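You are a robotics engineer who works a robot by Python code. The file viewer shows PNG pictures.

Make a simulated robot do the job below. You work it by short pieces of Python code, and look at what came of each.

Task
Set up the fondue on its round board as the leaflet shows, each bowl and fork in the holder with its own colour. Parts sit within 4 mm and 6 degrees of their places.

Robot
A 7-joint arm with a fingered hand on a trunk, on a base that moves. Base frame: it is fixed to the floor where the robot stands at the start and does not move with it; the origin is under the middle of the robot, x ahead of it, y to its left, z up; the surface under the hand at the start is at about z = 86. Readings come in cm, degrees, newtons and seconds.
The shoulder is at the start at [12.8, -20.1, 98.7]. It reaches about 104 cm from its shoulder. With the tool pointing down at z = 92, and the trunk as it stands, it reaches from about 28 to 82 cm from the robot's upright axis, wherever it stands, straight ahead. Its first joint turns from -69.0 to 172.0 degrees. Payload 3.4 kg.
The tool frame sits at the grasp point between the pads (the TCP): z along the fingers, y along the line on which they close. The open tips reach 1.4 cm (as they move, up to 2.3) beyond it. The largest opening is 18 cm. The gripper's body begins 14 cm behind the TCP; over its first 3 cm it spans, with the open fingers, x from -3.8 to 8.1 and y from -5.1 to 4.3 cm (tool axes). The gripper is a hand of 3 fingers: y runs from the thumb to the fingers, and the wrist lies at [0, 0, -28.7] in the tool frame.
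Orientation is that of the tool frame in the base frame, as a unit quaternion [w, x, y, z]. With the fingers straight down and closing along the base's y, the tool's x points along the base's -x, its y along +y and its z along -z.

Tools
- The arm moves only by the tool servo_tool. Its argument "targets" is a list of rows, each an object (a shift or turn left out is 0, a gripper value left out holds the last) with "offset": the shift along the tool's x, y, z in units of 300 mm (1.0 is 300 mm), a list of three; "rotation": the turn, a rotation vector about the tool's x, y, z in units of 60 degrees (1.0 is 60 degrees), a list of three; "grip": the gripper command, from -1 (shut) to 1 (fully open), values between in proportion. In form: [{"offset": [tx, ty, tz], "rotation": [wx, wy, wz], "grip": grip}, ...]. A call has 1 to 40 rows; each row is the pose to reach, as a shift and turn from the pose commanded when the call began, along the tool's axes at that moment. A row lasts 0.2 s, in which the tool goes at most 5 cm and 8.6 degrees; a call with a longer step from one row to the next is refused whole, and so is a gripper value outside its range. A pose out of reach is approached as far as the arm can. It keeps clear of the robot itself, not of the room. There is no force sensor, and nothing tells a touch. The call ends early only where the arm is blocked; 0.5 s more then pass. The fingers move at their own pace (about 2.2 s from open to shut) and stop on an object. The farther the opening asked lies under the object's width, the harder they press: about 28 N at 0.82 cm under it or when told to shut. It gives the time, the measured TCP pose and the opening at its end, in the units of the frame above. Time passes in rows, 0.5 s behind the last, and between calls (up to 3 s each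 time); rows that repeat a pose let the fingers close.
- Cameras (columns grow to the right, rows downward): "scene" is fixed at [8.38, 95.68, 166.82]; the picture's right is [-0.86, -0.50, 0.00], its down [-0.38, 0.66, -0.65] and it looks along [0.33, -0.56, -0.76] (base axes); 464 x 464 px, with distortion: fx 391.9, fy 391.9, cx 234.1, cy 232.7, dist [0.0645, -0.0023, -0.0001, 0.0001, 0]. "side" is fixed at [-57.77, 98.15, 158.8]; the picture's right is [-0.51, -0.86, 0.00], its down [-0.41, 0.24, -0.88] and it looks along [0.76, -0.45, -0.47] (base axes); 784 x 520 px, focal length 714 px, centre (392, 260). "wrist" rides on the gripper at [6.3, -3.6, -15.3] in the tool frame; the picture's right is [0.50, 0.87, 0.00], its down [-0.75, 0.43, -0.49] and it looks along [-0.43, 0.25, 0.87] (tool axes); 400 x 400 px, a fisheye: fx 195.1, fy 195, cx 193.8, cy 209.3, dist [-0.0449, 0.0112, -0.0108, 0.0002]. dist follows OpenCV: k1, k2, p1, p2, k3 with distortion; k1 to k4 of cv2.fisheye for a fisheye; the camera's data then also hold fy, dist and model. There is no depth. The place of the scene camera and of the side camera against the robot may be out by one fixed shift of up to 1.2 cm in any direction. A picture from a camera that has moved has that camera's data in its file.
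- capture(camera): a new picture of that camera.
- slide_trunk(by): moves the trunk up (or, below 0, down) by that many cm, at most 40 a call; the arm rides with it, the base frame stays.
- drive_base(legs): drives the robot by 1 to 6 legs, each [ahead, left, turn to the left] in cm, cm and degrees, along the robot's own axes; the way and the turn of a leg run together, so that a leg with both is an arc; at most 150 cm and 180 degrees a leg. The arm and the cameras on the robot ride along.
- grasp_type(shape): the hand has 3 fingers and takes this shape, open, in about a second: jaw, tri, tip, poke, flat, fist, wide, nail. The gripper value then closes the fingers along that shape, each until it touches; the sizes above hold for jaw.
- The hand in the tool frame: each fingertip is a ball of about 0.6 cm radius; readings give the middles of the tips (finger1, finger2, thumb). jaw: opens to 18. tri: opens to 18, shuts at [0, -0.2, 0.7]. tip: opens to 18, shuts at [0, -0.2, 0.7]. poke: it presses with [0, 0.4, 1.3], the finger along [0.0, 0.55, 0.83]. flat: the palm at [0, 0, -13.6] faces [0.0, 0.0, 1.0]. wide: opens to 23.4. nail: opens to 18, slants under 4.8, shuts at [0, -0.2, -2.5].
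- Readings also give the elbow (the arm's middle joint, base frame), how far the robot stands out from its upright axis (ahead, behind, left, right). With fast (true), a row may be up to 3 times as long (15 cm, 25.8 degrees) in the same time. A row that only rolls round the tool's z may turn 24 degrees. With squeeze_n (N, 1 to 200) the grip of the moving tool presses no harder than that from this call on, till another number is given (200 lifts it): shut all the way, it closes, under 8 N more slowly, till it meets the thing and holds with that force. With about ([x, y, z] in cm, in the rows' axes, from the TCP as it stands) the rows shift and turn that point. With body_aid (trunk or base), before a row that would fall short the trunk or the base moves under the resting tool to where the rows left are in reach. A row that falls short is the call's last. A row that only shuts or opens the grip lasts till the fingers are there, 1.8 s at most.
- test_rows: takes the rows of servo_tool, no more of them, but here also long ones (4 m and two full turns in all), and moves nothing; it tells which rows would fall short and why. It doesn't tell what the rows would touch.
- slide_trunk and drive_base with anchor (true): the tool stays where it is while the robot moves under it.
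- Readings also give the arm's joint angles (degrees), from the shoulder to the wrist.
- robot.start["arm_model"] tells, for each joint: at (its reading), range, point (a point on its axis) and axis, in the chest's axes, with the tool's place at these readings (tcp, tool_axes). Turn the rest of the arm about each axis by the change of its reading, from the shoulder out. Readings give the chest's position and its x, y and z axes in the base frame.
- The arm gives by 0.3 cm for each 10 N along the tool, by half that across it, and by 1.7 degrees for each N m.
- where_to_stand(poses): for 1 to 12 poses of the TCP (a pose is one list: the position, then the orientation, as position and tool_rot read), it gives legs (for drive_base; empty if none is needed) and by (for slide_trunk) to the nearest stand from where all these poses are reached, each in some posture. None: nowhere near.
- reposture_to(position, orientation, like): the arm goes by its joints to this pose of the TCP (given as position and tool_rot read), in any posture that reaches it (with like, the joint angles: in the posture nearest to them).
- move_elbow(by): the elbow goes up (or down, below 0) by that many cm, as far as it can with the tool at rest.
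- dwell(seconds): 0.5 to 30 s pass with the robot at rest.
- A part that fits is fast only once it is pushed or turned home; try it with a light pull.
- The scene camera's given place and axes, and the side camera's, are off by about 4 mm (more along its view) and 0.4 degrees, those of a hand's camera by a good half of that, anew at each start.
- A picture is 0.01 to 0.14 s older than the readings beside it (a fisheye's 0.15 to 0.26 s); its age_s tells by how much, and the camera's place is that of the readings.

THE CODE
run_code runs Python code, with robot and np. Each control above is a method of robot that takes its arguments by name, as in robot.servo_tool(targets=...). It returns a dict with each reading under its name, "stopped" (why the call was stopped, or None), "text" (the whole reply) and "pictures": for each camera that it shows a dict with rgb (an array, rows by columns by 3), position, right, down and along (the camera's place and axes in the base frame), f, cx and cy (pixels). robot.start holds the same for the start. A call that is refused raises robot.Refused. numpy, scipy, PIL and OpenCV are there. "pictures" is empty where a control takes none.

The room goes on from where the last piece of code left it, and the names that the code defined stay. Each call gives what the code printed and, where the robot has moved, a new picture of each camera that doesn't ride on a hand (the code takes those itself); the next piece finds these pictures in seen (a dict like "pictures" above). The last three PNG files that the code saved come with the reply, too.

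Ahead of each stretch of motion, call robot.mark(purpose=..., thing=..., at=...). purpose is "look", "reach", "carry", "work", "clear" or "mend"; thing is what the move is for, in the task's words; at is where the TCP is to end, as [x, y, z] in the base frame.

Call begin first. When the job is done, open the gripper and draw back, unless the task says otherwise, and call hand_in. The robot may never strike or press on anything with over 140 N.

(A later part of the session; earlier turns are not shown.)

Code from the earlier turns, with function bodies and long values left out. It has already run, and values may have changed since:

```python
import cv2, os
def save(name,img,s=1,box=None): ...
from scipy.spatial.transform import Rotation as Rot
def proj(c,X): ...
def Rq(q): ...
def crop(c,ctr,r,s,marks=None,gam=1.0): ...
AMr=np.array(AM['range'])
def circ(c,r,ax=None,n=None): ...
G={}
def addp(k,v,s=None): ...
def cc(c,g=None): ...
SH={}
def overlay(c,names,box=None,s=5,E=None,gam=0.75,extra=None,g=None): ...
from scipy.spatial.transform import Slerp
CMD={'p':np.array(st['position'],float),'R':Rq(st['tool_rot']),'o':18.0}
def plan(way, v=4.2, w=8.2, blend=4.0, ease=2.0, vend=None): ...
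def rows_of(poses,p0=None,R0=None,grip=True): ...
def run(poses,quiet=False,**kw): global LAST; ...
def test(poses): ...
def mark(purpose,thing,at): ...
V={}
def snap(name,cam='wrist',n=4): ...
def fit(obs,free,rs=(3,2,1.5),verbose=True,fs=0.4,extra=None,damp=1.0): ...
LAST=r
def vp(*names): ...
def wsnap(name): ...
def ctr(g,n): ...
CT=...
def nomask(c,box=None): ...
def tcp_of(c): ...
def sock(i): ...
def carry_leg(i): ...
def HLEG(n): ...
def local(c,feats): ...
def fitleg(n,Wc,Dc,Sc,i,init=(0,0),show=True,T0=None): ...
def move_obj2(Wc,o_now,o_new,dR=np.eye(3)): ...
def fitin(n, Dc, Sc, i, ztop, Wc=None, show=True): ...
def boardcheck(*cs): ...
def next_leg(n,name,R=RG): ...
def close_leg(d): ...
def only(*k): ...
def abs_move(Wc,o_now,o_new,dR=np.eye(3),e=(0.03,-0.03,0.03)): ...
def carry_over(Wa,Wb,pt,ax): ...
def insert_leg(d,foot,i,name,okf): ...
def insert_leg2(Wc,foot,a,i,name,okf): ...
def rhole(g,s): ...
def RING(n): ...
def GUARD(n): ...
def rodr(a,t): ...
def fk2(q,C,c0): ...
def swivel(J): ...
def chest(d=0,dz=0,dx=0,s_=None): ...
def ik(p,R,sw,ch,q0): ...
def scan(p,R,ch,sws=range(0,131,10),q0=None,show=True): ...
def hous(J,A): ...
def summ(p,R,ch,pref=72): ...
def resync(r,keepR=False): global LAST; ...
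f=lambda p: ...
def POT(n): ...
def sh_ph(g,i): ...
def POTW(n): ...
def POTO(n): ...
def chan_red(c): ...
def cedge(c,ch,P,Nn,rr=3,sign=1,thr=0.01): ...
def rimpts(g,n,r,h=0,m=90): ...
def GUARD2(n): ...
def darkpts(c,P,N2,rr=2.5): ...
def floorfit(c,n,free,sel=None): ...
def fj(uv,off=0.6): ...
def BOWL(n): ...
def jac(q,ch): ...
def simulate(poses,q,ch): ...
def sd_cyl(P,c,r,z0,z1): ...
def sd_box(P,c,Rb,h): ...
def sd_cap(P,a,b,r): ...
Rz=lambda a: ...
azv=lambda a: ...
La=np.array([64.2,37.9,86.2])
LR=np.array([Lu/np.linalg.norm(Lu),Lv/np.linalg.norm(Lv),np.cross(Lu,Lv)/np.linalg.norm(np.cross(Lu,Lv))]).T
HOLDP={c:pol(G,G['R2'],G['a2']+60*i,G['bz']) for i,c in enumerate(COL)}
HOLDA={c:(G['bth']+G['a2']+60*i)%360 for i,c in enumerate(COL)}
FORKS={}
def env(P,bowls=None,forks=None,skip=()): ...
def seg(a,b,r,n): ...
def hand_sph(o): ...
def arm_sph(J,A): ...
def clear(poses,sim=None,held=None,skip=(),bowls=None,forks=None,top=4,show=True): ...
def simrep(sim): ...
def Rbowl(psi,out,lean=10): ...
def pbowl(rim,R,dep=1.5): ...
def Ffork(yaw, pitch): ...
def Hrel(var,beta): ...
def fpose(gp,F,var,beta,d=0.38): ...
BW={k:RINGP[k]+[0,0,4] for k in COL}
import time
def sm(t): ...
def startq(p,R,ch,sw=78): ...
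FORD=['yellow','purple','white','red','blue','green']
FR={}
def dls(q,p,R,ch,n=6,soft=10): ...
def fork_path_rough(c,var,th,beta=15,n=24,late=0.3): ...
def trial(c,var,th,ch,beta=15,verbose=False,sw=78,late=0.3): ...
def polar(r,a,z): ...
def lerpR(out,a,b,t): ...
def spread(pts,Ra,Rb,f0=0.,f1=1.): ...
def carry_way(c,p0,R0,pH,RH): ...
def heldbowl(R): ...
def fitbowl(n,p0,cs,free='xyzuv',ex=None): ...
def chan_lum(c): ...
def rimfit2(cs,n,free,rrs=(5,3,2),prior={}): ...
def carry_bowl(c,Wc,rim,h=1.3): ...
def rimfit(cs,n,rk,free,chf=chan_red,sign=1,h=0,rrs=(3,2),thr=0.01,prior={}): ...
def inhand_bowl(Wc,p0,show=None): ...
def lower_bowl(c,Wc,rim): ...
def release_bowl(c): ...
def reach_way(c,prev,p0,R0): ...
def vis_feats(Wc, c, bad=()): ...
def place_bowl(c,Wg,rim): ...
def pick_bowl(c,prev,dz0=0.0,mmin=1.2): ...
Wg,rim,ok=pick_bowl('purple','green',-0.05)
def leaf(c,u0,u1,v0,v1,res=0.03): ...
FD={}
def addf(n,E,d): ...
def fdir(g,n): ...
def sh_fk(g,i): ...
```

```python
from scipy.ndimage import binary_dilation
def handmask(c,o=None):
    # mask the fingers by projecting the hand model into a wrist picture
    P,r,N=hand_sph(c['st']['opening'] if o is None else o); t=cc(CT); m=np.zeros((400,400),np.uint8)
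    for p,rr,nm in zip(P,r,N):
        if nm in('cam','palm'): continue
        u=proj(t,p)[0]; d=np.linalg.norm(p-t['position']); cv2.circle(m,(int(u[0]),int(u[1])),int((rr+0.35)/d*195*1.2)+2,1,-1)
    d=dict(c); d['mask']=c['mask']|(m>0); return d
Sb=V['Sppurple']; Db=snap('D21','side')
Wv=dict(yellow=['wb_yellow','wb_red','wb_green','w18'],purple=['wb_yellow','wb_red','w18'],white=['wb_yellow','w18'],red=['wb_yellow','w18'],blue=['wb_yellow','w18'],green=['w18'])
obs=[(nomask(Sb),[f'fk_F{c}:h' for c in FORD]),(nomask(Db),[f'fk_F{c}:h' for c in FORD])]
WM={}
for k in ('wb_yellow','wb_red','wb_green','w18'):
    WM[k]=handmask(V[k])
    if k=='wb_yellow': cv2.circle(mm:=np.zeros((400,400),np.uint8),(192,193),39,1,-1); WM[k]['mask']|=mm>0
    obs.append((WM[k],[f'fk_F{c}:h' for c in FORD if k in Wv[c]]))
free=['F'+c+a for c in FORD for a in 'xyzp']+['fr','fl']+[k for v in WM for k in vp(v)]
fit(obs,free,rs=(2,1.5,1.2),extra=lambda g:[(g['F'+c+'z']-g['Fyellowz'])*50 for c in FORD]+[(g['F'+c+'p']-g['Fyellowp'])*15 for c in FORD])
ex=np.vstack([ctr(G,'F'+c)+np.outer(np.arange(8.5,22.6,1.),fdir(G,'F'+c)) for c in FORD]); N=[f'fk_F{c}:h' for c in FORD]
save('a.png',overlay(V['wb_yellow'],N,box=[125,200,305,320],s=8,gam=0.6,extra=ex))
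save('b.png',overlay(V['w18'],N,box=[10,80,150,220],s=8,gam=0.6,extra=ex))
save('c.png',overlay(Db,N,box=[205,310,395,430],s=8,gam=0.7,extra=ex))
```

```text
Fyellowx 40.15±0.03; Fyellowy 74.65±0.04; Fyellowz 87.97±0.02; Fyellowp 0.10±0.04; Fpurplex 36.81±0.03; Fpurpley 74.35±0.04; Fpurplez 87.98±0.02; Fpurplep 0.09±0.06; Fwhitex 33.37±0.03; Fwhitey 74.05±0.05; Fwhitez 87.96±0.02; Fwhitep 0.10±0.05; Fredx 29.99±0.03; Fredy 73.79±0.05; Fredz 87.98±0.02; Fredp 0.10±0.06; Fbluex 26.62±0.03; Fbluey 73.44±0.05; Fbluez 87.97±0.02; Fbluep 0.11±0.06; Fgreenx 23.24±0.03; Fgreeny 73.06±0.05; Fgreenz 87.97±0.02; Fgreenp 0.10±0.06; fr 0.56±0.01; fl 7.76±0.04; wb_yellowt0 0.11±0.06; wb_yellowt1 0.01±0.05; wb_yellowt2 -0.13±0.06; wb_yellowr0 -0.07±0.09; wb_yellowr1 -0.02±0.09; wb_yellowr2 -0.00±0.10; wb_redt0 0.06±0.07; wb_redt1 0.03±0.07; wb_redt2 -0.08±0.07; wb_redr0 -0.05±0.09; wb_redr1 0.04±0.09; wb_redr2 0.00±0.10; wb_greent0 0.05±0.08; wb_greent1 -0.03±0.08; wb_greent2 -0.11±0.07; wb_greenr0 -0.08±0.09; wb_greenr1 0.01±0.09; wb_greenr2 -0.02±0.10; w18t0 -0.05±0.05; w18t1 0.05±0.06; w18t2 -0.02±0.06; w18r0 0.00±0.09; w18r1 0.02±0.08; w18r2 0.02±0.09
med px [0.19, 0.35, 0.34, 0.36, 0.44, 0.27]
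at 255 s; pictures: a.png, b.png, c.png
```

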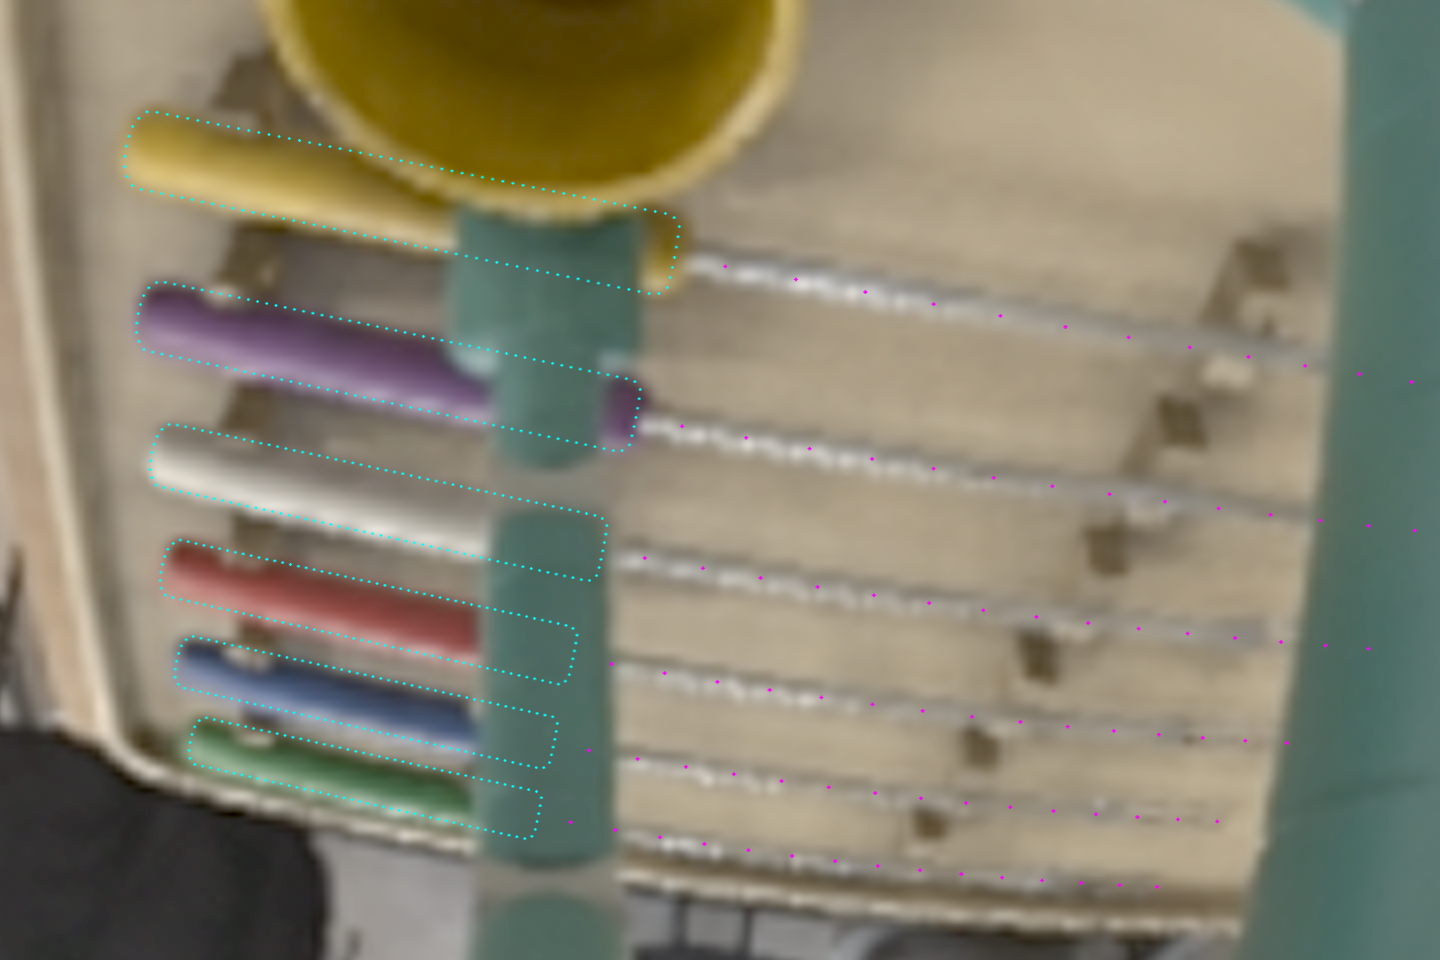

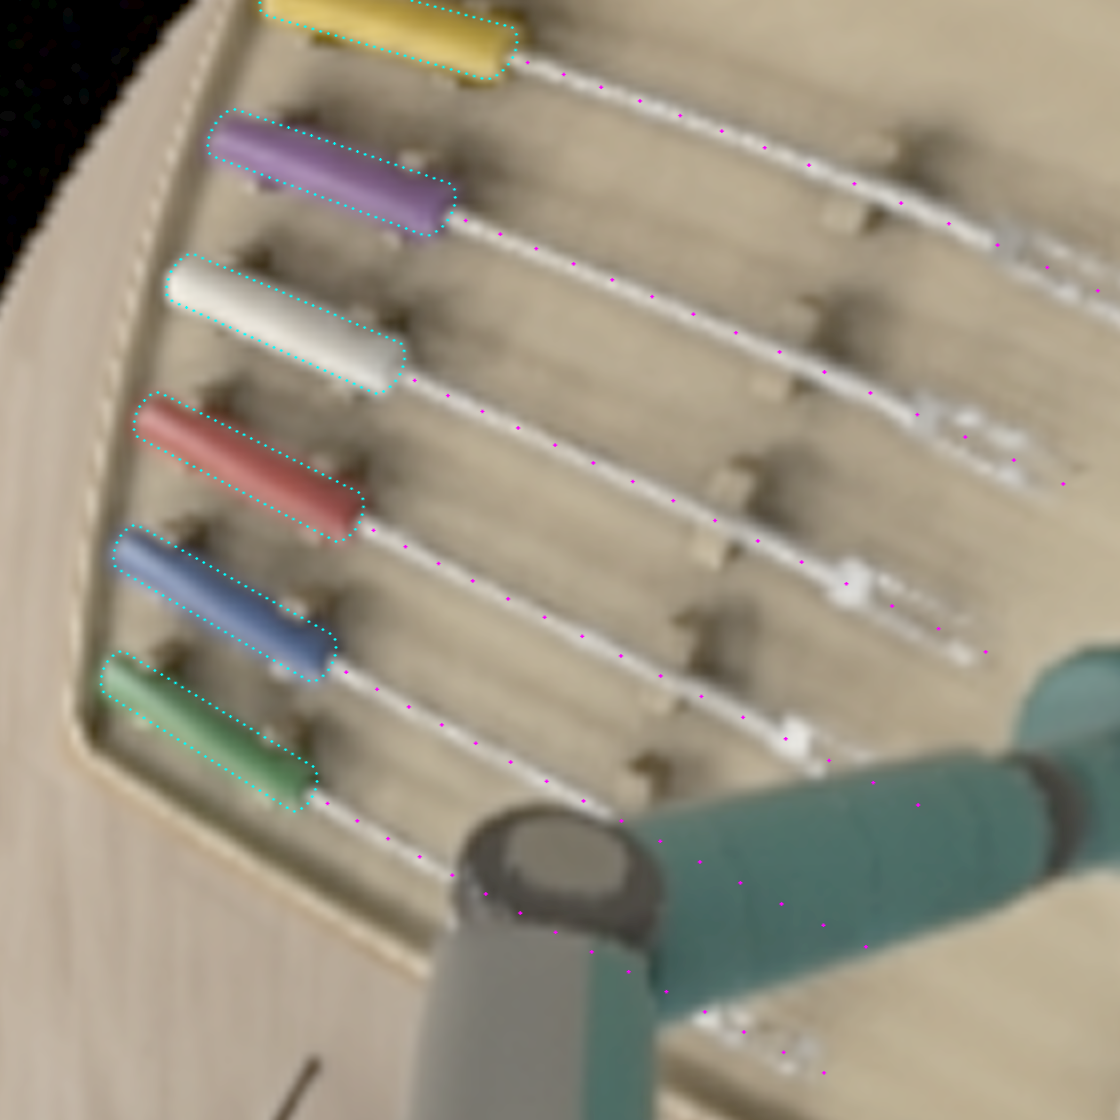

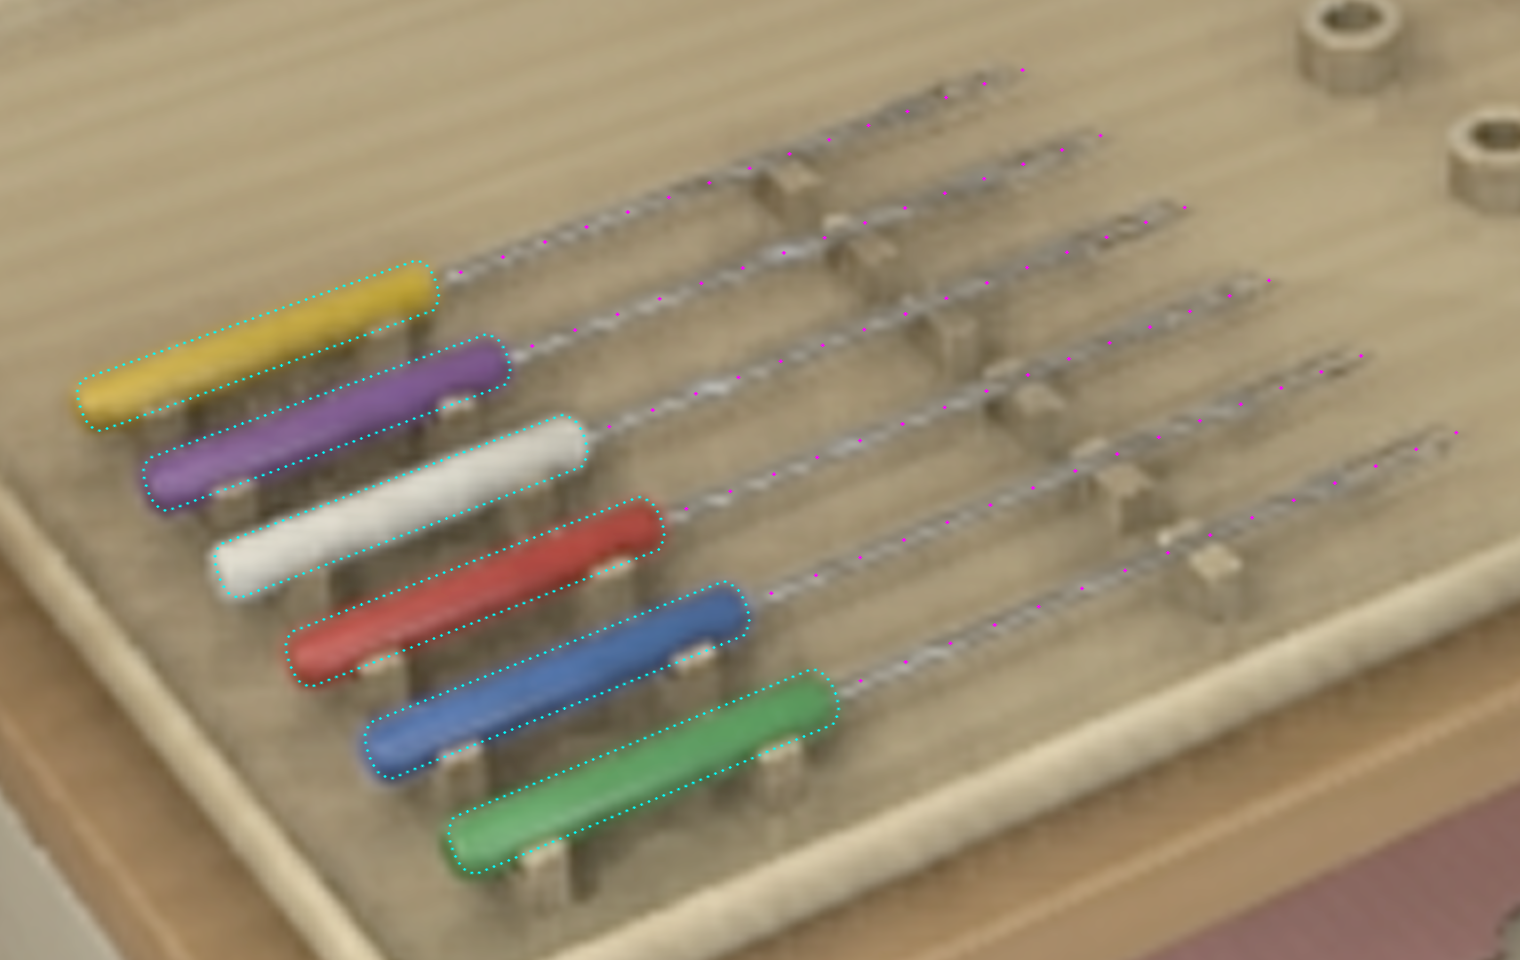

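```python
from scipy.interpolate import PchipInterpolator,BSpline
BETA=12; SG=11.0; OF=2.7; FAZ=-84.95
def fpose(gp,F,var='M',beta=None,d=0.24):
    R=F@Hrel(var,BETA if beta is None else beta); side=1 if var in('A','R') else -1
    return np.array(gp)+F[:,1]*d*side-R[:,2]*0.7,R
def fgrip(c): return ctr(G,'F'+c)+azv(FAZ)*SG
def bspl(K,n=300,deg=3):
    K=np.array(K,float); k=min(deg,len(K)-1); t=np.r_[[0]*k,np.linspace(0,1,len(K)-k+1),[1]*k]; return BSpline(t,K,k)(np.linspace(0,1,n))
def timed(dense,v=4.2,w=8.0,e0=2.0,e1=2.0):
    P=np.array([d[0] for d in dense]); Rr=Rot.from_matrix(np.array([d[1] for d in dense])); O=np.array([d[2] for d in dense])
    ds=np.maximum(np.linalg.norm(np.diff(P,axis=0),axis=1)/v,np.degrees((Rr[:-1].inv()*Rr[1:]).magnitude())/w)+1e-9; s=np.r_[0,np.cumsum(ds)]; T=s[-1]
    n=int(np.ceil(T+(e0+e1)/2)); tt=np.linspace(0,n,2001); vel=np.minimum(1,np.minimum((tt+1e-6)/max(e0,1e-6),(n-tt+1e-6)/max(e1,1e-6))); cs=np.r_[0,np.cumsum((vel[1:]+vel[:-1])/2)]; cs*=T/cs[-1]
    U=np.clip(np.interp(np.arange(1,n+1),tt,cs),0,T); sl=Slerp(s,Rr)
    return [(np.array([np.interp(u,s,P[:,k]) for k in range(3)]),sl(u).as_matrix(),float(np.interp(u,s,O))) for u in U]
def keypath(K,var,o,n=300): return [(*fpose(k[:3],Ffork(k[3],k[4]),var),o) for k in bspl(K,n)]
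def heldfork(var):
    p,R=fpose(np.zeros(3),np.eye(3),var); s=np.arange(0.5,22.5,1.0); return (np.outer(s-SG,[1,0,0])-p)@R,np.where(s<7.8,0.55,0.25)
HH=3.06
def ghover(c,h=0.6): return HOLDP[c]+[0,0,HH+h+SG]
def carry_keys(c,th):
    g0=fgrip(c); g1=ghover(c); o=azv(HOLDA[c]); Y=lambda f:FAZ+(th-FAZ)*f; k=lambda g,f,pi:[*g,Y(f),pi]
    if c in('green','white'):
        m=(g0+g1)/2
        return [k(g0,0,0),k(g0+[0,0,4],0,0),k(g0+[0,0,10],0.05,8),k([*m[:2],106],0.6,60),k(g1+o*3+[0,0,5],1,90),k(g1+[0,0,3],1,90),k(g1,1,90)]
    a=g0*0.7+g1*0.3; b=g0*0.3+g1*0.7; zt=dict(yellow=116,red=122,purple=119,blue=116)[c]
    return [k(g0,0,0),k(g0+[0,0,4],0,0),k(g0+[0,0,13],0.08,0),k([*a[:2],zt-2],0.45,10),k([*b[:2],zt+2],0.85,45),k([*(g1+o*2.5)[:2],zt],1,85),k(g1+o*1.5+[0,0,6],1,90),k(g1+[0,0,2.5],1,90),k(g1,1,90)]
def return_keys(c,th,nxt):
    g1=HOLDP[c]+[0,0,SG+0.3]; g0=fgrip(nxt); o=azv(HOLDA[c]); b=-azv(th); Y=lambda f:FAZ+(th-FAZ)*f; k=lambda g,f,pi:[*g,Y(f),pi]
    A_=g0*0.7+g1*0.3; B_=g0*0.3+g1*0.7
    if c in('green','white'):
        return [k(g1,1,90),k(g1+b*3+[0,0,0.6],1,90),k(g1+b*7+[0,0,2],1,88),k([*(g1*0.4+g0*0.6)[:2],104],0.5,45),k(g0+[0,0,10],0,5),k(g0+[0,0,4],0,0),k(g0,0,0)]
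    return [k(g1,1,90),k(g1+b*3+[0,0,0.6],1,90),k(g1+b*5+o*2+[0,0,6],1,88),k([*(g1+b*4+o*2)[:2],116],0.98,65),k([*B_[:2],118],0.8,30),k([*A_[:2],114],0.42,5),k(g0+[0,0,13],0.06,0),k(g0+[0,0,4],0,0),k(g0,0,0)]
def evalseq(order,TH,ch,q=None,verbose=True,var='M'):
    fk=dict(FORKS); bw=BW; worst=[]
    if q is None: q,e=startq(*fpose(fgrip(order[0]),Ffork(FAZ,0),var),ch,78)
    for i,c in enumerate(order):
        fk.pop(c)
        ps=timed(keypath(carry_keys(c,TH[c]),var,0.8))+[(*fpose(HOLDP[c]+[0,0,SG+z],Ffork(TH[c],90),var),0.8) for z in (2,0.3)]
        segs=[('carry',ps,heldfork(var),dict(fk))]
        fk[c]=(HOLDP[c]+[0,0,0.8],HOLDP[c]+[0,0,22.4])
        if i+1<len(order): segs.append(('back',timed(keypath(return_keys(c,TH[c],order[i+1]),var,OF)),None,dict(fk)))
        for nm,ps,held,ff in segs:
            sim=simulate(ps,q,ch); q=sim[-1][0]; Q=np.array([s[0] for s in sim]); err=max(s[1] for s in sim); m=np.minimum(Q-AMr[:,0],AMr[:,1]-Q).min(0)
            sk=[('held','h'+c),('held','board'),('held','counter'),('f1','counter'),('f2','counter'),('th','counter')]
            a,b=(3,len(ps)) if nm=='carry' else (2,len(ps)-3)
            cl,s=clear(ps[a:b],sim[a:b],held=held,bowls=bw,forks=ff,skip=sk,show=False,top=3) if verbose else (0,'')
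            worst.append((c,nm,round(err,1),round(m.min()),int(m.argmin())+1))
            if verbose: print(c,nm,len(ps),f'err {err:.1f} m{m.min():.0f}(J{m.argmin()+1}) minJ6 {np.abs(Q[:,5]).min():.0f} step {np.abs(np.diff(Q,axis=0)).max():.0f} q {q.round().astype(int).tolist()}',s)
    return worst
TH=dict(yellow=85,green=-50,red=65,white=-20,purple=65,blue=70); ORD=['yellow','green','red','purple','white','blue']
for dx,dz in ((-10,12),): evalseq(ORD,TH,chest(0,dz,dx))
```

```text
yellow carry 33 err 0.9 m2(J3) minJ6 65 step 50 q [85, 36, -145, 22, 38, 100, -154] held-byellow 2.8@28; held-guard 2.9@19; f2-byellow 3.4@29
yellow back 31 err 1.8 m1(J3) minJ6 17 step 16 q [139, -18, -146, 107, -16, 17, 105] th-fyellow 2.7@1; f2-fyellow 3.0@3; f1-fyellow 3.8@3
green carry 19 err 0.0 m2(J2) minJ6 19 step 11 q [115, -12, -141, 81, -115, 100, 112] f1-handle 2.7@13; held-bgreen 2.8@14; f1-guard 4.7@12
green back 17 err 0.0 m8(J3) minJ6 68 step 7 q [96, 5, -101, 88, -88, 68, 137] th-fgreen 6.1@0; f1-handle 6.4@0; th-fwhite 6.7@11
red carry 32 err 0.0 m10(J6) minJ6 68 step 17 q [57, 74, -77, 65, -3, 71, -146] held-bred 2.8@27; th-handle 3.9@26; f2-handle 4.2@25
red back 29 err 0.0 m10(J6) minJ6 72 step 16 q [92, 3, -96, 74, -89, 72, 126] th-fred 3.6@0; f2-fred 3.7@3; f1-fred 4.0@3
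purple carry 31 err 0.0 m11(J6) minJ6 60 step 21 q [95, 98, -127, 97, 2, 62, -158] held-bpurple 2.8@27; f2-hpurple 5.9@27; held-bred 6.2@26
purple back 29 err 0.0 m6(J6) minJ6 64 step 20 q [91, 5, -95, 81, -92, 73, 131] f1-fpurple 4.1@3; th-fpurple 4.1@0; f2-fpurple 4.4@3
white carry 20 err 0.0 m6(J2) minJ6 74 step 8 q [121, -17, -139, 126, -126, 109, 139] held-bwhite 2.8@15; f1-handle 4.0@14; held-handle 4.9@15
white back 18 err 0.0 m3(J6) minJ6 67 step 9 q [97, 5, -102, 93, -90, 67, 143] f1-fwhite 5.7@0; th-fwhite 5.7@0; f2-fwhite 6.8@0
blue carry 31 err 0.0 m6(J4) minJ6 43 step 27 q [99, 99, -134, 120, -3, 44, -161] held-bblue 2.8@26; cam-fpurple 4.2@27; f1-fpurple 4.5@26
at 255 s; pictures: none, as the robot has not moved
```

```python
t0=time.time()
for d in (-3,0):
  for dx in (-4,-7):
    for dz in (6,12,18):
        w=evalseq(ORD,dict(TH,yellow=82),chest(d,dz,dx),verbose=False)
        print(d,dx,dz,' '.join(f'{c[0]}{nm[0]}:{m}(J{j})'+(f'X{e}' if e>0.2 else '') for c,nm,e,m,j in w))
print(time.time()-t0)
```

```text
-3 -4 6 yc:14(J6) yb:13(J6) gc:6(J2) gb:6(J2) rc:8(J6) rb:6(J6) pc:9(J6) pb:4(J6) wc:1(J2) wb:1(J6)X0.7 bc:1(J4)
-3 -4 12 yc:20(J6) yb:13(J7) gc:4(J2) gb:5(J2) rc:10(J6) rb:8(J6) pc:9(J3) pb:4(J6) wc:1(J2)X1.9 wb:1(J2)X3.2 bc:3(J4)X2.5
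-3 -4 18 yc:20(J2) yb:11(J7) gc:2(J2) gb:5(J2) rc:9(J7) rb:9(J7) pc:2(J3) pb:4(J7) wc:2(J2)X3.4 wb:1(J2)X4.8 bc:2(J4)X4.3
-3 -7 6 yc:14(J6) yb:14(J6) gc:6(J2) gb:7(J2) rc:8(J6) rb:6(J6) pc:9(J6) pb:5(J6) wc:4(J2) wb:2(J2) bc:4(J4)
-3 -7 12 yc:20(J6) yb:18(J2) gc:4(J2) gb:6(J2) rc:10(J6) rb:8(J6) pc:10(J6) pb:6(J6) wc:1(J2) wb:1(J2)X1.3 bc:3(J4)X0.8
-3 -7 18 yc:19(J2) yb:16(J2) gc:2(J2) gb:6(J2) rc:13(J6) rb:13(J6) pc:2(J7) pb:3(J7) wc:1(J2)X0.5 wb:1(J2)X2.0 bc:2(J6)X4.0
0 -4 6 yc:14(J6) yb:13(J6) gc:7(J3) gb:8(J3) rc:7(J6) rb:7(J6) pc:9(J6) pb:4(J6) wc:2(J2) wb:1(J6) bc:3(J4)
0 -4 12 yc:19(J6) yb:12(J7) gc:5(J3) gb:8(J3) rc:10(J6) rb:9(J6) pc:9(J3) pb:5(J6) wc:1(J2)X0.8 wb:1(J2)X2.1 bc:2(J4)X1.5
0 -4 18 yc:24(J2) yb:10(J7) gc:5(J2) gb:6(J6) rc:9(J7) rb:9(J7) pc:2(J3) pb:4(J6) wc:3(J2)X2.7 wb:3(J2)X4.1 bc:2(J6)X4.9
0 -7 6 yc:14(J6) yb:14(J6) gc:6(J3) gb:8(J3) rc:8(J6) rb:7(J6) pc:9(J6) pb:5(J6) wc:6(J2) wb:4(J2) bc:6(J4)
0 -7 12 yc:20(J6) yb:17(J6) gc:5(J3) gb:7(J3) rc:10(J6) rb:10(J6) pc:10(J6) pb:6(J6) wc:2(J2) wb:2(J2)X0.8 bc:2(J4)
0 -7 18 yc:14(J4) yb:2(J4)X0.4 gc:6(J6) gb:7(J6) rc:14(J7) rb:14(J7) pc:3(J3) pb:4(J7) wc:1(J6) wb:1(J2)X1.5 bc:2(J6)X2.6
11.600292444229126
at 255 s; pictures: none, as the robot has not moved
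```

```python
release_bowl('purple')
mark('reach','yellow fork',fpose(fgrip('yellow'),Ffork(FAZ,0))[0])
r=robot.slide_trunk(by=9); print(r['text']); resync(r,True)
print(np.degrees(Rot.from_matrix(Rq(r['tool_rot'])@CMD['R'].T).as_rotvec()))
q,e=startq(*fpose(fgrip('yellow'),Ffork(FAZ,0)),chest(),78)
for dx in (-3,-5,-7,-9,-11):
    w=evalseq(ORD,dict(TH,yellow=82),chest(0,0,dx),verbose=False)
    print(dx,' '.join(f'{c[0]}{nm[0]}:{m}(J{j})'+(f'X{e}' if e>0.2 else '') for c,nm,e,m,j in w))
```

```text
time_s: 259.1
position: [31.09, 11.9, 101.06]
tool_rot: [0.085, -0.461, 0.883, -0.004]
opening: 7.68
shape: jaw
fingertips: [[3.81, 2.19, 0.68], [-3.76, 2.22, 0.74], [0.02, -4.53, 0.66]]
joint angles: [118.0, 88.4, -101.1, 131.3, -83.6, 90.8, 78.0]
elbow: [3.77, -16.29, 123.29]
trunk travel left (down, up): [-32.9, 21.3]
robot x, y, heading: [-4.2, 42.22, -0.4]
stands out: [41.3, 26.3, 26.3, 66.4]
chest position: [-2.26, 41.71, 122.09]
chest axes: [[0.9986, -0.0027, -0.052], [0.003, 1.0, 0.0056], [0.052, -0.0057, 0.9986]]
[-0.14022452  0.19321661 -0.16723162]
-3 yc:17(J6) yb:16(J6) gc:6(J3) gb:8(J3) rc:9(J6) rb:8(J6) pc:9(J6) pb:5(J6) wc:2(J2) wb:1(J2)X0.7 bc:2(J4)
-5 yc:17(J6) yb:15(J6) gc:5(J3) gb:7(J3) rc:9(J6) rb:8(J6) pc:10(J6) pb:5(J6) wc:4(J2) wb:3(J2) bc:5(J4)
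-7 yc:16(J6) yb:2(J4)X0.3 gc:4(J2) gb:7(J3) rc:9(J6) rb:8(J6) pc:10(J6) pb:6(J6) wc:7(J2) wb:5(J6) bc:8(J4)
-9 yc:4(J3)X0.5 yb:2(J3)X1.1 gc:2(J2) gb:8(J3) rc:9(J6) rb:9(J6) pc:10(J6) pb:6(J6) wc:8(J6) wb:6(J6) bc:11(J4)
-11 yc:5(J4)X1.8 yb:2(J3)X2.5 gc:2(J2) gb:8(J3) rc:9(J6) rb:9(J6) pc:10(J6) pb:6(J6) wc:8(J6) wb:6(J6) bc:13(J4)
at 259 s; pictures: scene, side
```

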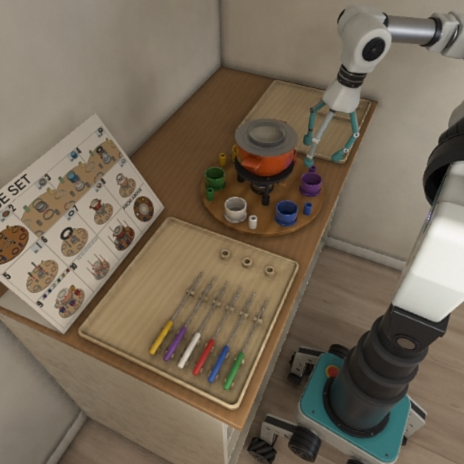

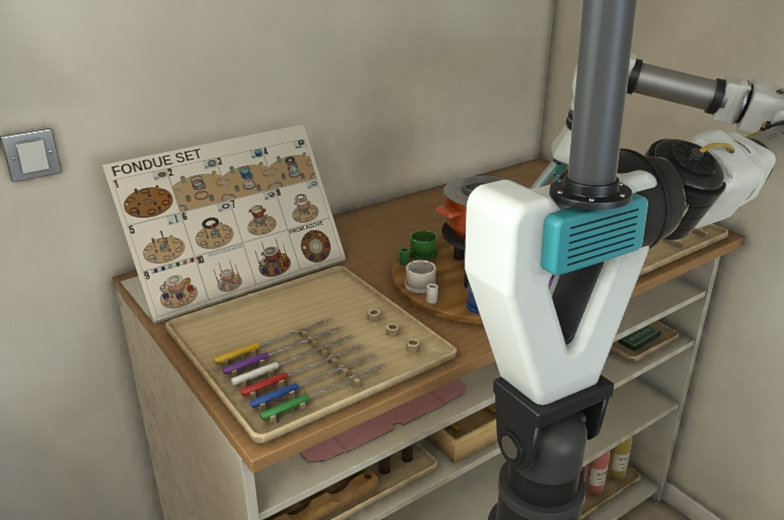

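```python
r=robot.drive_base(legs=[[-5,0,0]]); print(r['text']); resync(r)
pY,RY=fpose(fgrip('yellow'),Ffork(FAZ,0)); EB=np.array([0.1,-0.05,0.03])
Rm=Slerp([0,1],Rot.from_matrix([CMD['R'],RY]))
w=[(np.array([23.5,24,101.]),Rm(0.3).as_matrix(),6.0),(np.array([29,47,100.]),Rm(0.8).as_matrix(),3.5),(pY+[0,0,6]-EB,RY,OF),(pY+[0,0,2.2]-EB,RY,OF)]
ps=plan(w,blend=5,ease=1.6)+[(pY+[0,0,dz]-EB,RY,OF) for dz in (1.5,0.8,0.3,0.05,0,0)]
sim=simulate(ps,LAST['joint angles'],chest()); simrep(sim); clear(ps,sim,bowls=BW,forks={k:v for k,v in FORKS.items() if k!='yellow'},skip=[(f,'counter') for f in('f1','f2','th')])
TH['yellow']=82
evalseq(ORD,TH,chest(),q=sim[-1][0])
pc_=timed(keypath(carry_keys('yellow',TH['yellow']),'M',0.0))+[(*fpose(HOLDP['yellow']+[0,0,SG+z],Ffork(TH['yellow'],90)),0.0) for z in (2,0.3)]
t=robot.test_rows(targets=rows_of(ps[3::4]+[ps[-1]]+pc_[::-1][::2][::-1])); print(t['text'])
```

```text
time_s: 260.2
position: [26.2, 12.01, 101.12]
tool_rot: [0.086, -0.461, 0.883, -0.004]
opening: 7.68
shape: jaw
fingertips: [[3.81, 2.19, 0.68], [-3.76, 2.22, 0.74], [0.02, -4.53, 0.66]]
joint angles: [118.0, 88.4, -101.0, 131.3, -83.5, 90.8, 78.0]
elbow: [-1.69, -15.87, 123.24]
trunk travel left (down, up): [-32.8, 21.5]
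robot x, y, heading: [-8.88, 42.1, -0.4]
stands out: [41.3, 29.1, 26.3, 66.4]
chest position: [-7.31, 41.84, 122.22]
chest axes: [[0.9987, -0.0031, -0.0513], [0.0033, 1.0, 0.0055], [0.0513, -0.0057, 0.9987]]
   maxerr 0.00 qmin [96, 2, -105, 73, -83, 67, 80] qmax [118, 87, -100, 136, -74, 91, 134]
   clear: f1-fpurple 0.0@21; f1-fwhite 2.8@21; th-fpurple 3.2@19; f2-fpurple 3.2@21
yellow carry 32 err 0.0 m17(J6) minJ6 68 step 14 q [64, 45, -65, 33, -28, 93, -136] held-guard 2.8@18; held-byellow 2.8@27; held-pot 3.3@18
yellow back 31 err 0.0 m15(J6) minJ6 51 step 14 q [110, 0, -115, 103, -77, 51, 151] th-fyellow 2.6@1; f2-fyellow 3.0@3; f1-fyellow 3.8@3
green carry 19 err 0.0 m5(J3) minJ6 52 step 9 q [116, -12, -141, 87, -110, 100, 114] f1-handle 2.7@13; held-bgreen 2.8@14; f1-guard 4.7@12
green back 17 err 0.0 m7(J3) minJ6 66 step 8 q [97, 4, -103, 92, -84, 66, 141] th-fgreen 6.1@0; f1-handle 6.4@0; th-fwhite 6.7@11
red carry 32 err 0.0 m9(J6) minJ6 67 step 16 q [58, 80, -83, 73, 0, 69, -146] held-bred 2.8@27; th-handle 3.9@26; f2-handle 4.2@25
red back 29 err 0.0 m8(J6) minJ6 71 step 16 q [92, 4, -98, 80, -85, 71, 130] th-fred 3.6@0; f2-fred 3.7@3; f1-fred 4.0@3
purple carry 31 err 0.0 m10(J6) minJ6 63 step 20 q [97, 104, -128, 101, -6, 63, -151] held-bpurple 2.8@27; f2-hpurple 5.9@27; held-bred 6.2@26
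purple back 29 err 0.0 m5(J6) minJ6 65 step 20 q [93, 5, -99, 86, -86, 70, 136] f1-fpurple 4.1@3; th-fpurple 4.1@0; f2-fpurple 4.4@3
white carry 20 err 0.0 m5(J2) minJ6 71 step 8 q [121, -18, -136, 130, -120, 109, 141] held-bwhite 2.8@15; f1-handle 4.0@14; held-handle 4.9@15
white back 18 err 0.0 m3(J2) minJ6 66 step 9 q [97, 5, -102, 98, -87, 66, 147] f1-fwhite 5.7@0; th-fwhite 5.7@0; f2-fwhite 6.8@0
blue carry 31 err 0.0 m5(J4) minJ6 45 step 27 q [96, 106, -132, 124, -11, 45, -152] held-bblue 2.8@26; cam-fpurple 4.2@27; f1-fpurple 4.5@26
every row is in reach
fingertips at the last pose, as now bent (base frame): [[63.3, 13.8, 99.0], [56.7, 13.9, 95.3], [56.8, 15.5, 102.8]]
at 260 s; pictures: scene, side
```

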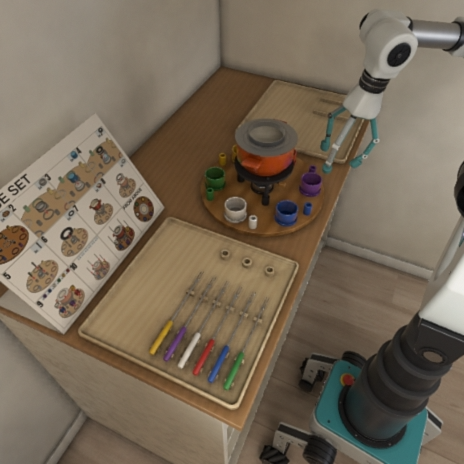

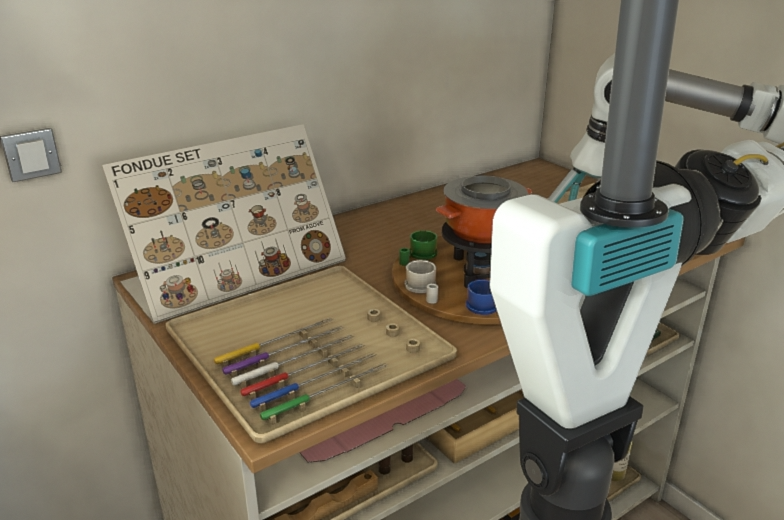

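```python
OF=2.4; DD=0.33
def fpose(gp,F,var='M',beta=None,d=None):
    R=F@Hrel(var,BETA if beta is None else beta); side=1 if var in('A','R') else -1
    return np.array(gp)+F[:,1]*(DD if d is None else d)*side-R[:,2]*0.7,R
pY,RY=fpose(fgrip('yellow'),Ffork(FAZ,0)); EB=np.array([0.08,-0.04,0.05])
w=[(np.array([23.5,24,101.]),Rm(0.3).as_matrix(),6.0),(np.array([29,47,100.]),Rm(0.8).as_matrix(),3.2),(pY+[0,0,6]-EB,RY,OF),(pY+[0,0,2.6]-EB,RY,OF)]
ps=plan(w,blend=5,ease=1.6)+[(pY+[0,0,dz]-EB,RY,OF) for dz in (2.0,1.4,0.8,0.3,0.05,0,0)]
assert test(ps); mark('reach','yellow fork',pY); run(ps)
Wf=wsnap('wf_yellow'); S=snap('Sf1','scene'); D=snap('Df1','side')
N=[f'fk_F{c}:h' for c in FORD]; ex=np.vstack([ctr(G,'F'+c)+np.outer(np.arange(8.5,22.6,1.),azv(FAZ)) for c in FORD])
print(tcp_of(Wf)[0],pY)
save('a.png',overlay(Wf,N,box=[110,70,310,290],s=5.5,gam=0.6,extra=ex))
u=proj(cc(D),pY)[0].round(); save('b.png',overlay(D,N,box=[*(u-45),*(u+45)],s=10,gam=0.6,extra=ex))
```

```text
t 265.8 stop None pos [41.27, 63.45, 88.66] err [-0.11 -0.17  0.05] rot err [ 0.19 -0.23 -0.06] open 2.15
   q [96.3, 2.7, -104.3, 75.1, -78.0, 66.2, 124.5] elbow [33.25, 23.59, 123.72] chest [-6.93, 42.34, 122.28] tips [[1.6, 0.89, 0.68], [-1.56, 0.82, 0.65], [-0.01, -1.79, 0.82]]
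[41.26111    63.49753179 88.68818807] [41.45605284 63.57620347 88.65730671]
at 266 s; pictures: scene, side, a.png, b.png
```

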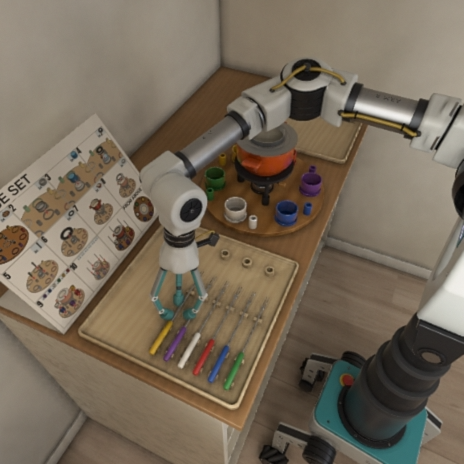

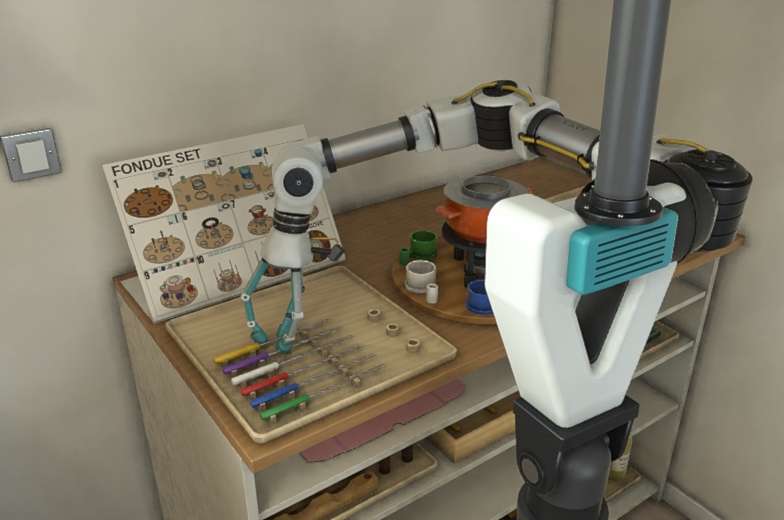

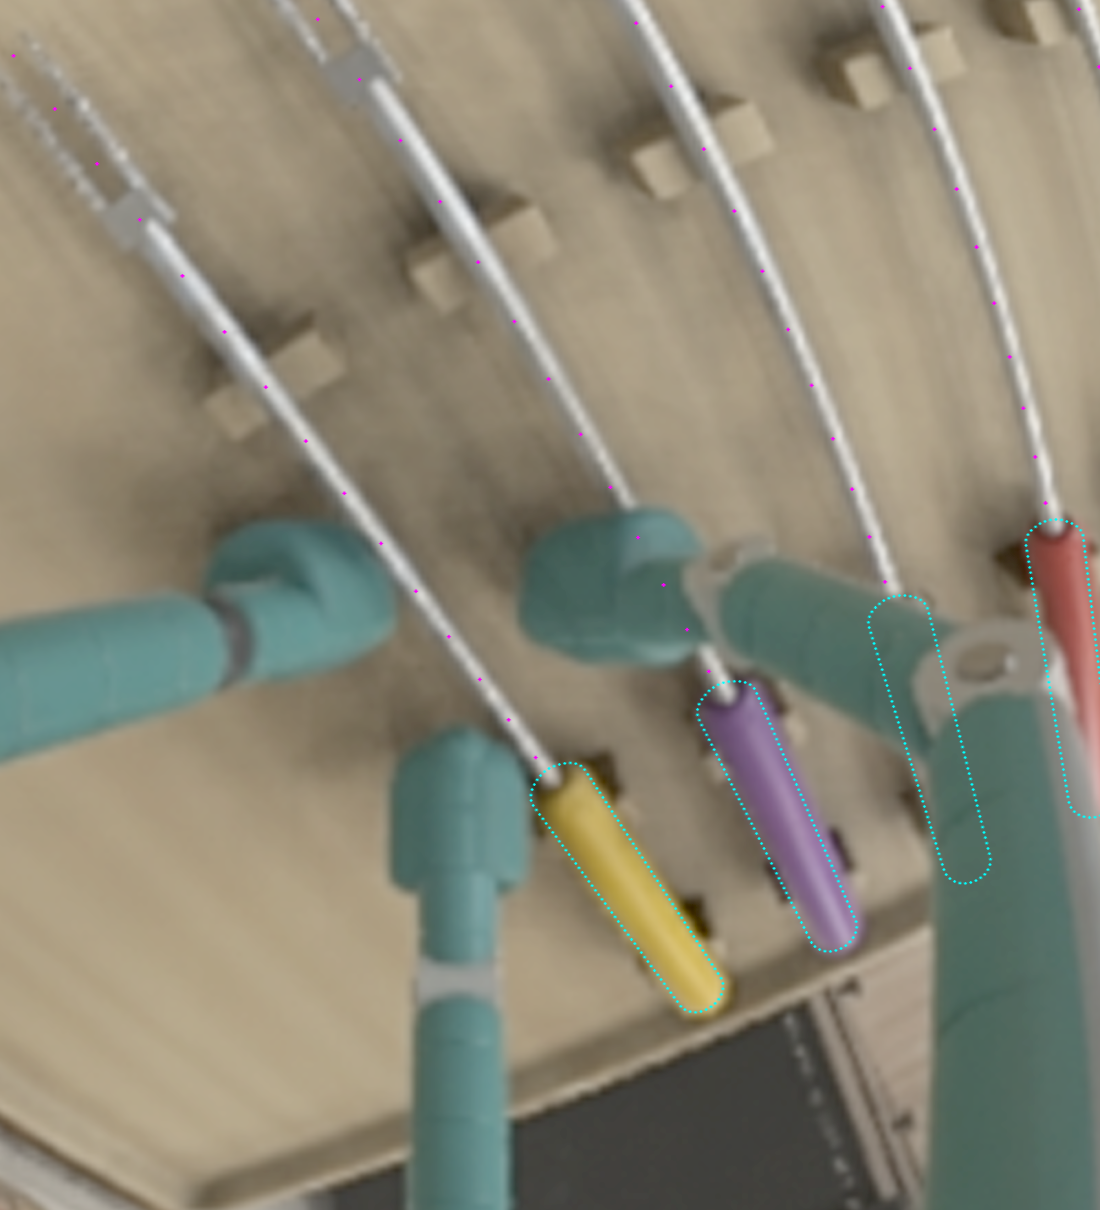

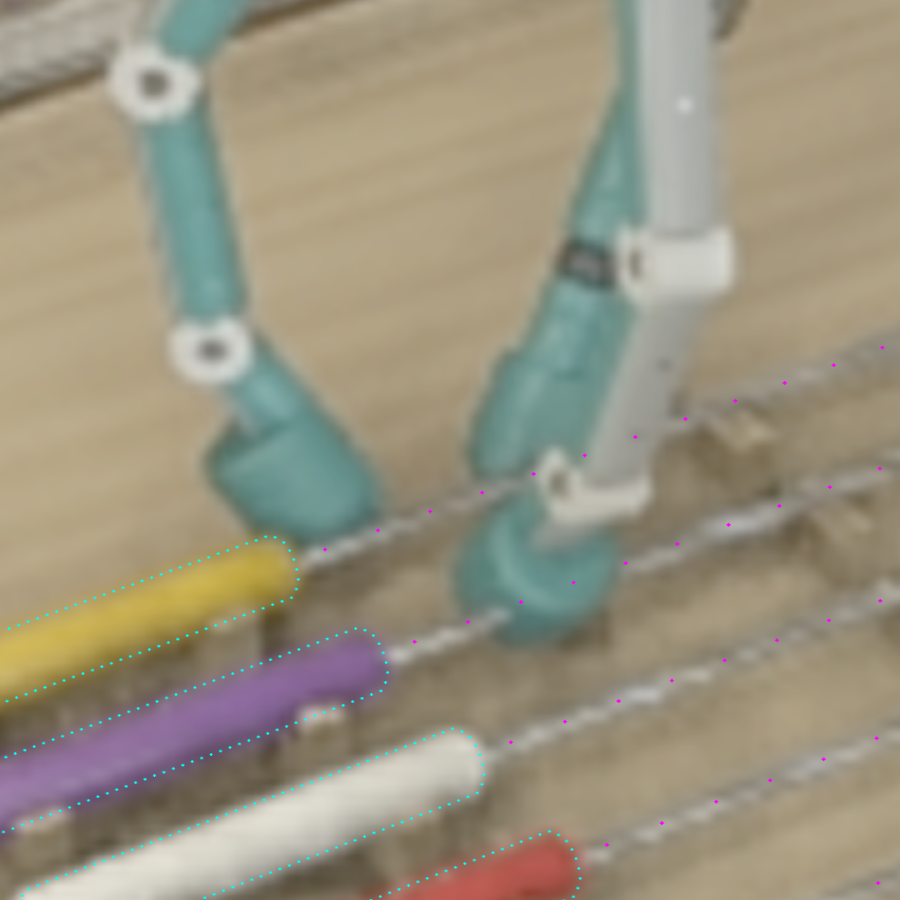

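```python
pg=CMD['p'].copy()
run([(pg+[0.05,0,0],RY,0.0)]*2,squeeze_n=6)
Wf2=wsnap('wf2_yellow'); D=snap('Df2','side'); S=snap('Sf2','scene')
save('a.png',overlay(Wf2,N,box=[110,70,310,290],s=5.5,gam=0.6,extra=ex))
save('b.png',np.hstack([crop(x,u+[-10,8],35,7,gam=0.7) for x in (V['D21'],V['Df1'],D)]))
```

```text
t 267.7 stop None pos [41.4, 63.47, 88.58] err [-0.03 -0.15 -0.03] rot err [ 0.19 -0.23 -0.06] open 0.0
   q [96.3, 2.7, -104.3, 74.9, -77.9, 66.3, 124.3] elbow [33.25, 23.59, 123.72] chest [-6.92, 42.35, 122.28] tips [[0.63, 0.31, 0.79], [-0.63, 0.33, 0.83], [0.03, -0.55, 0.8]]
at 268 s; pictures: scene, side, a.png, b.png
```

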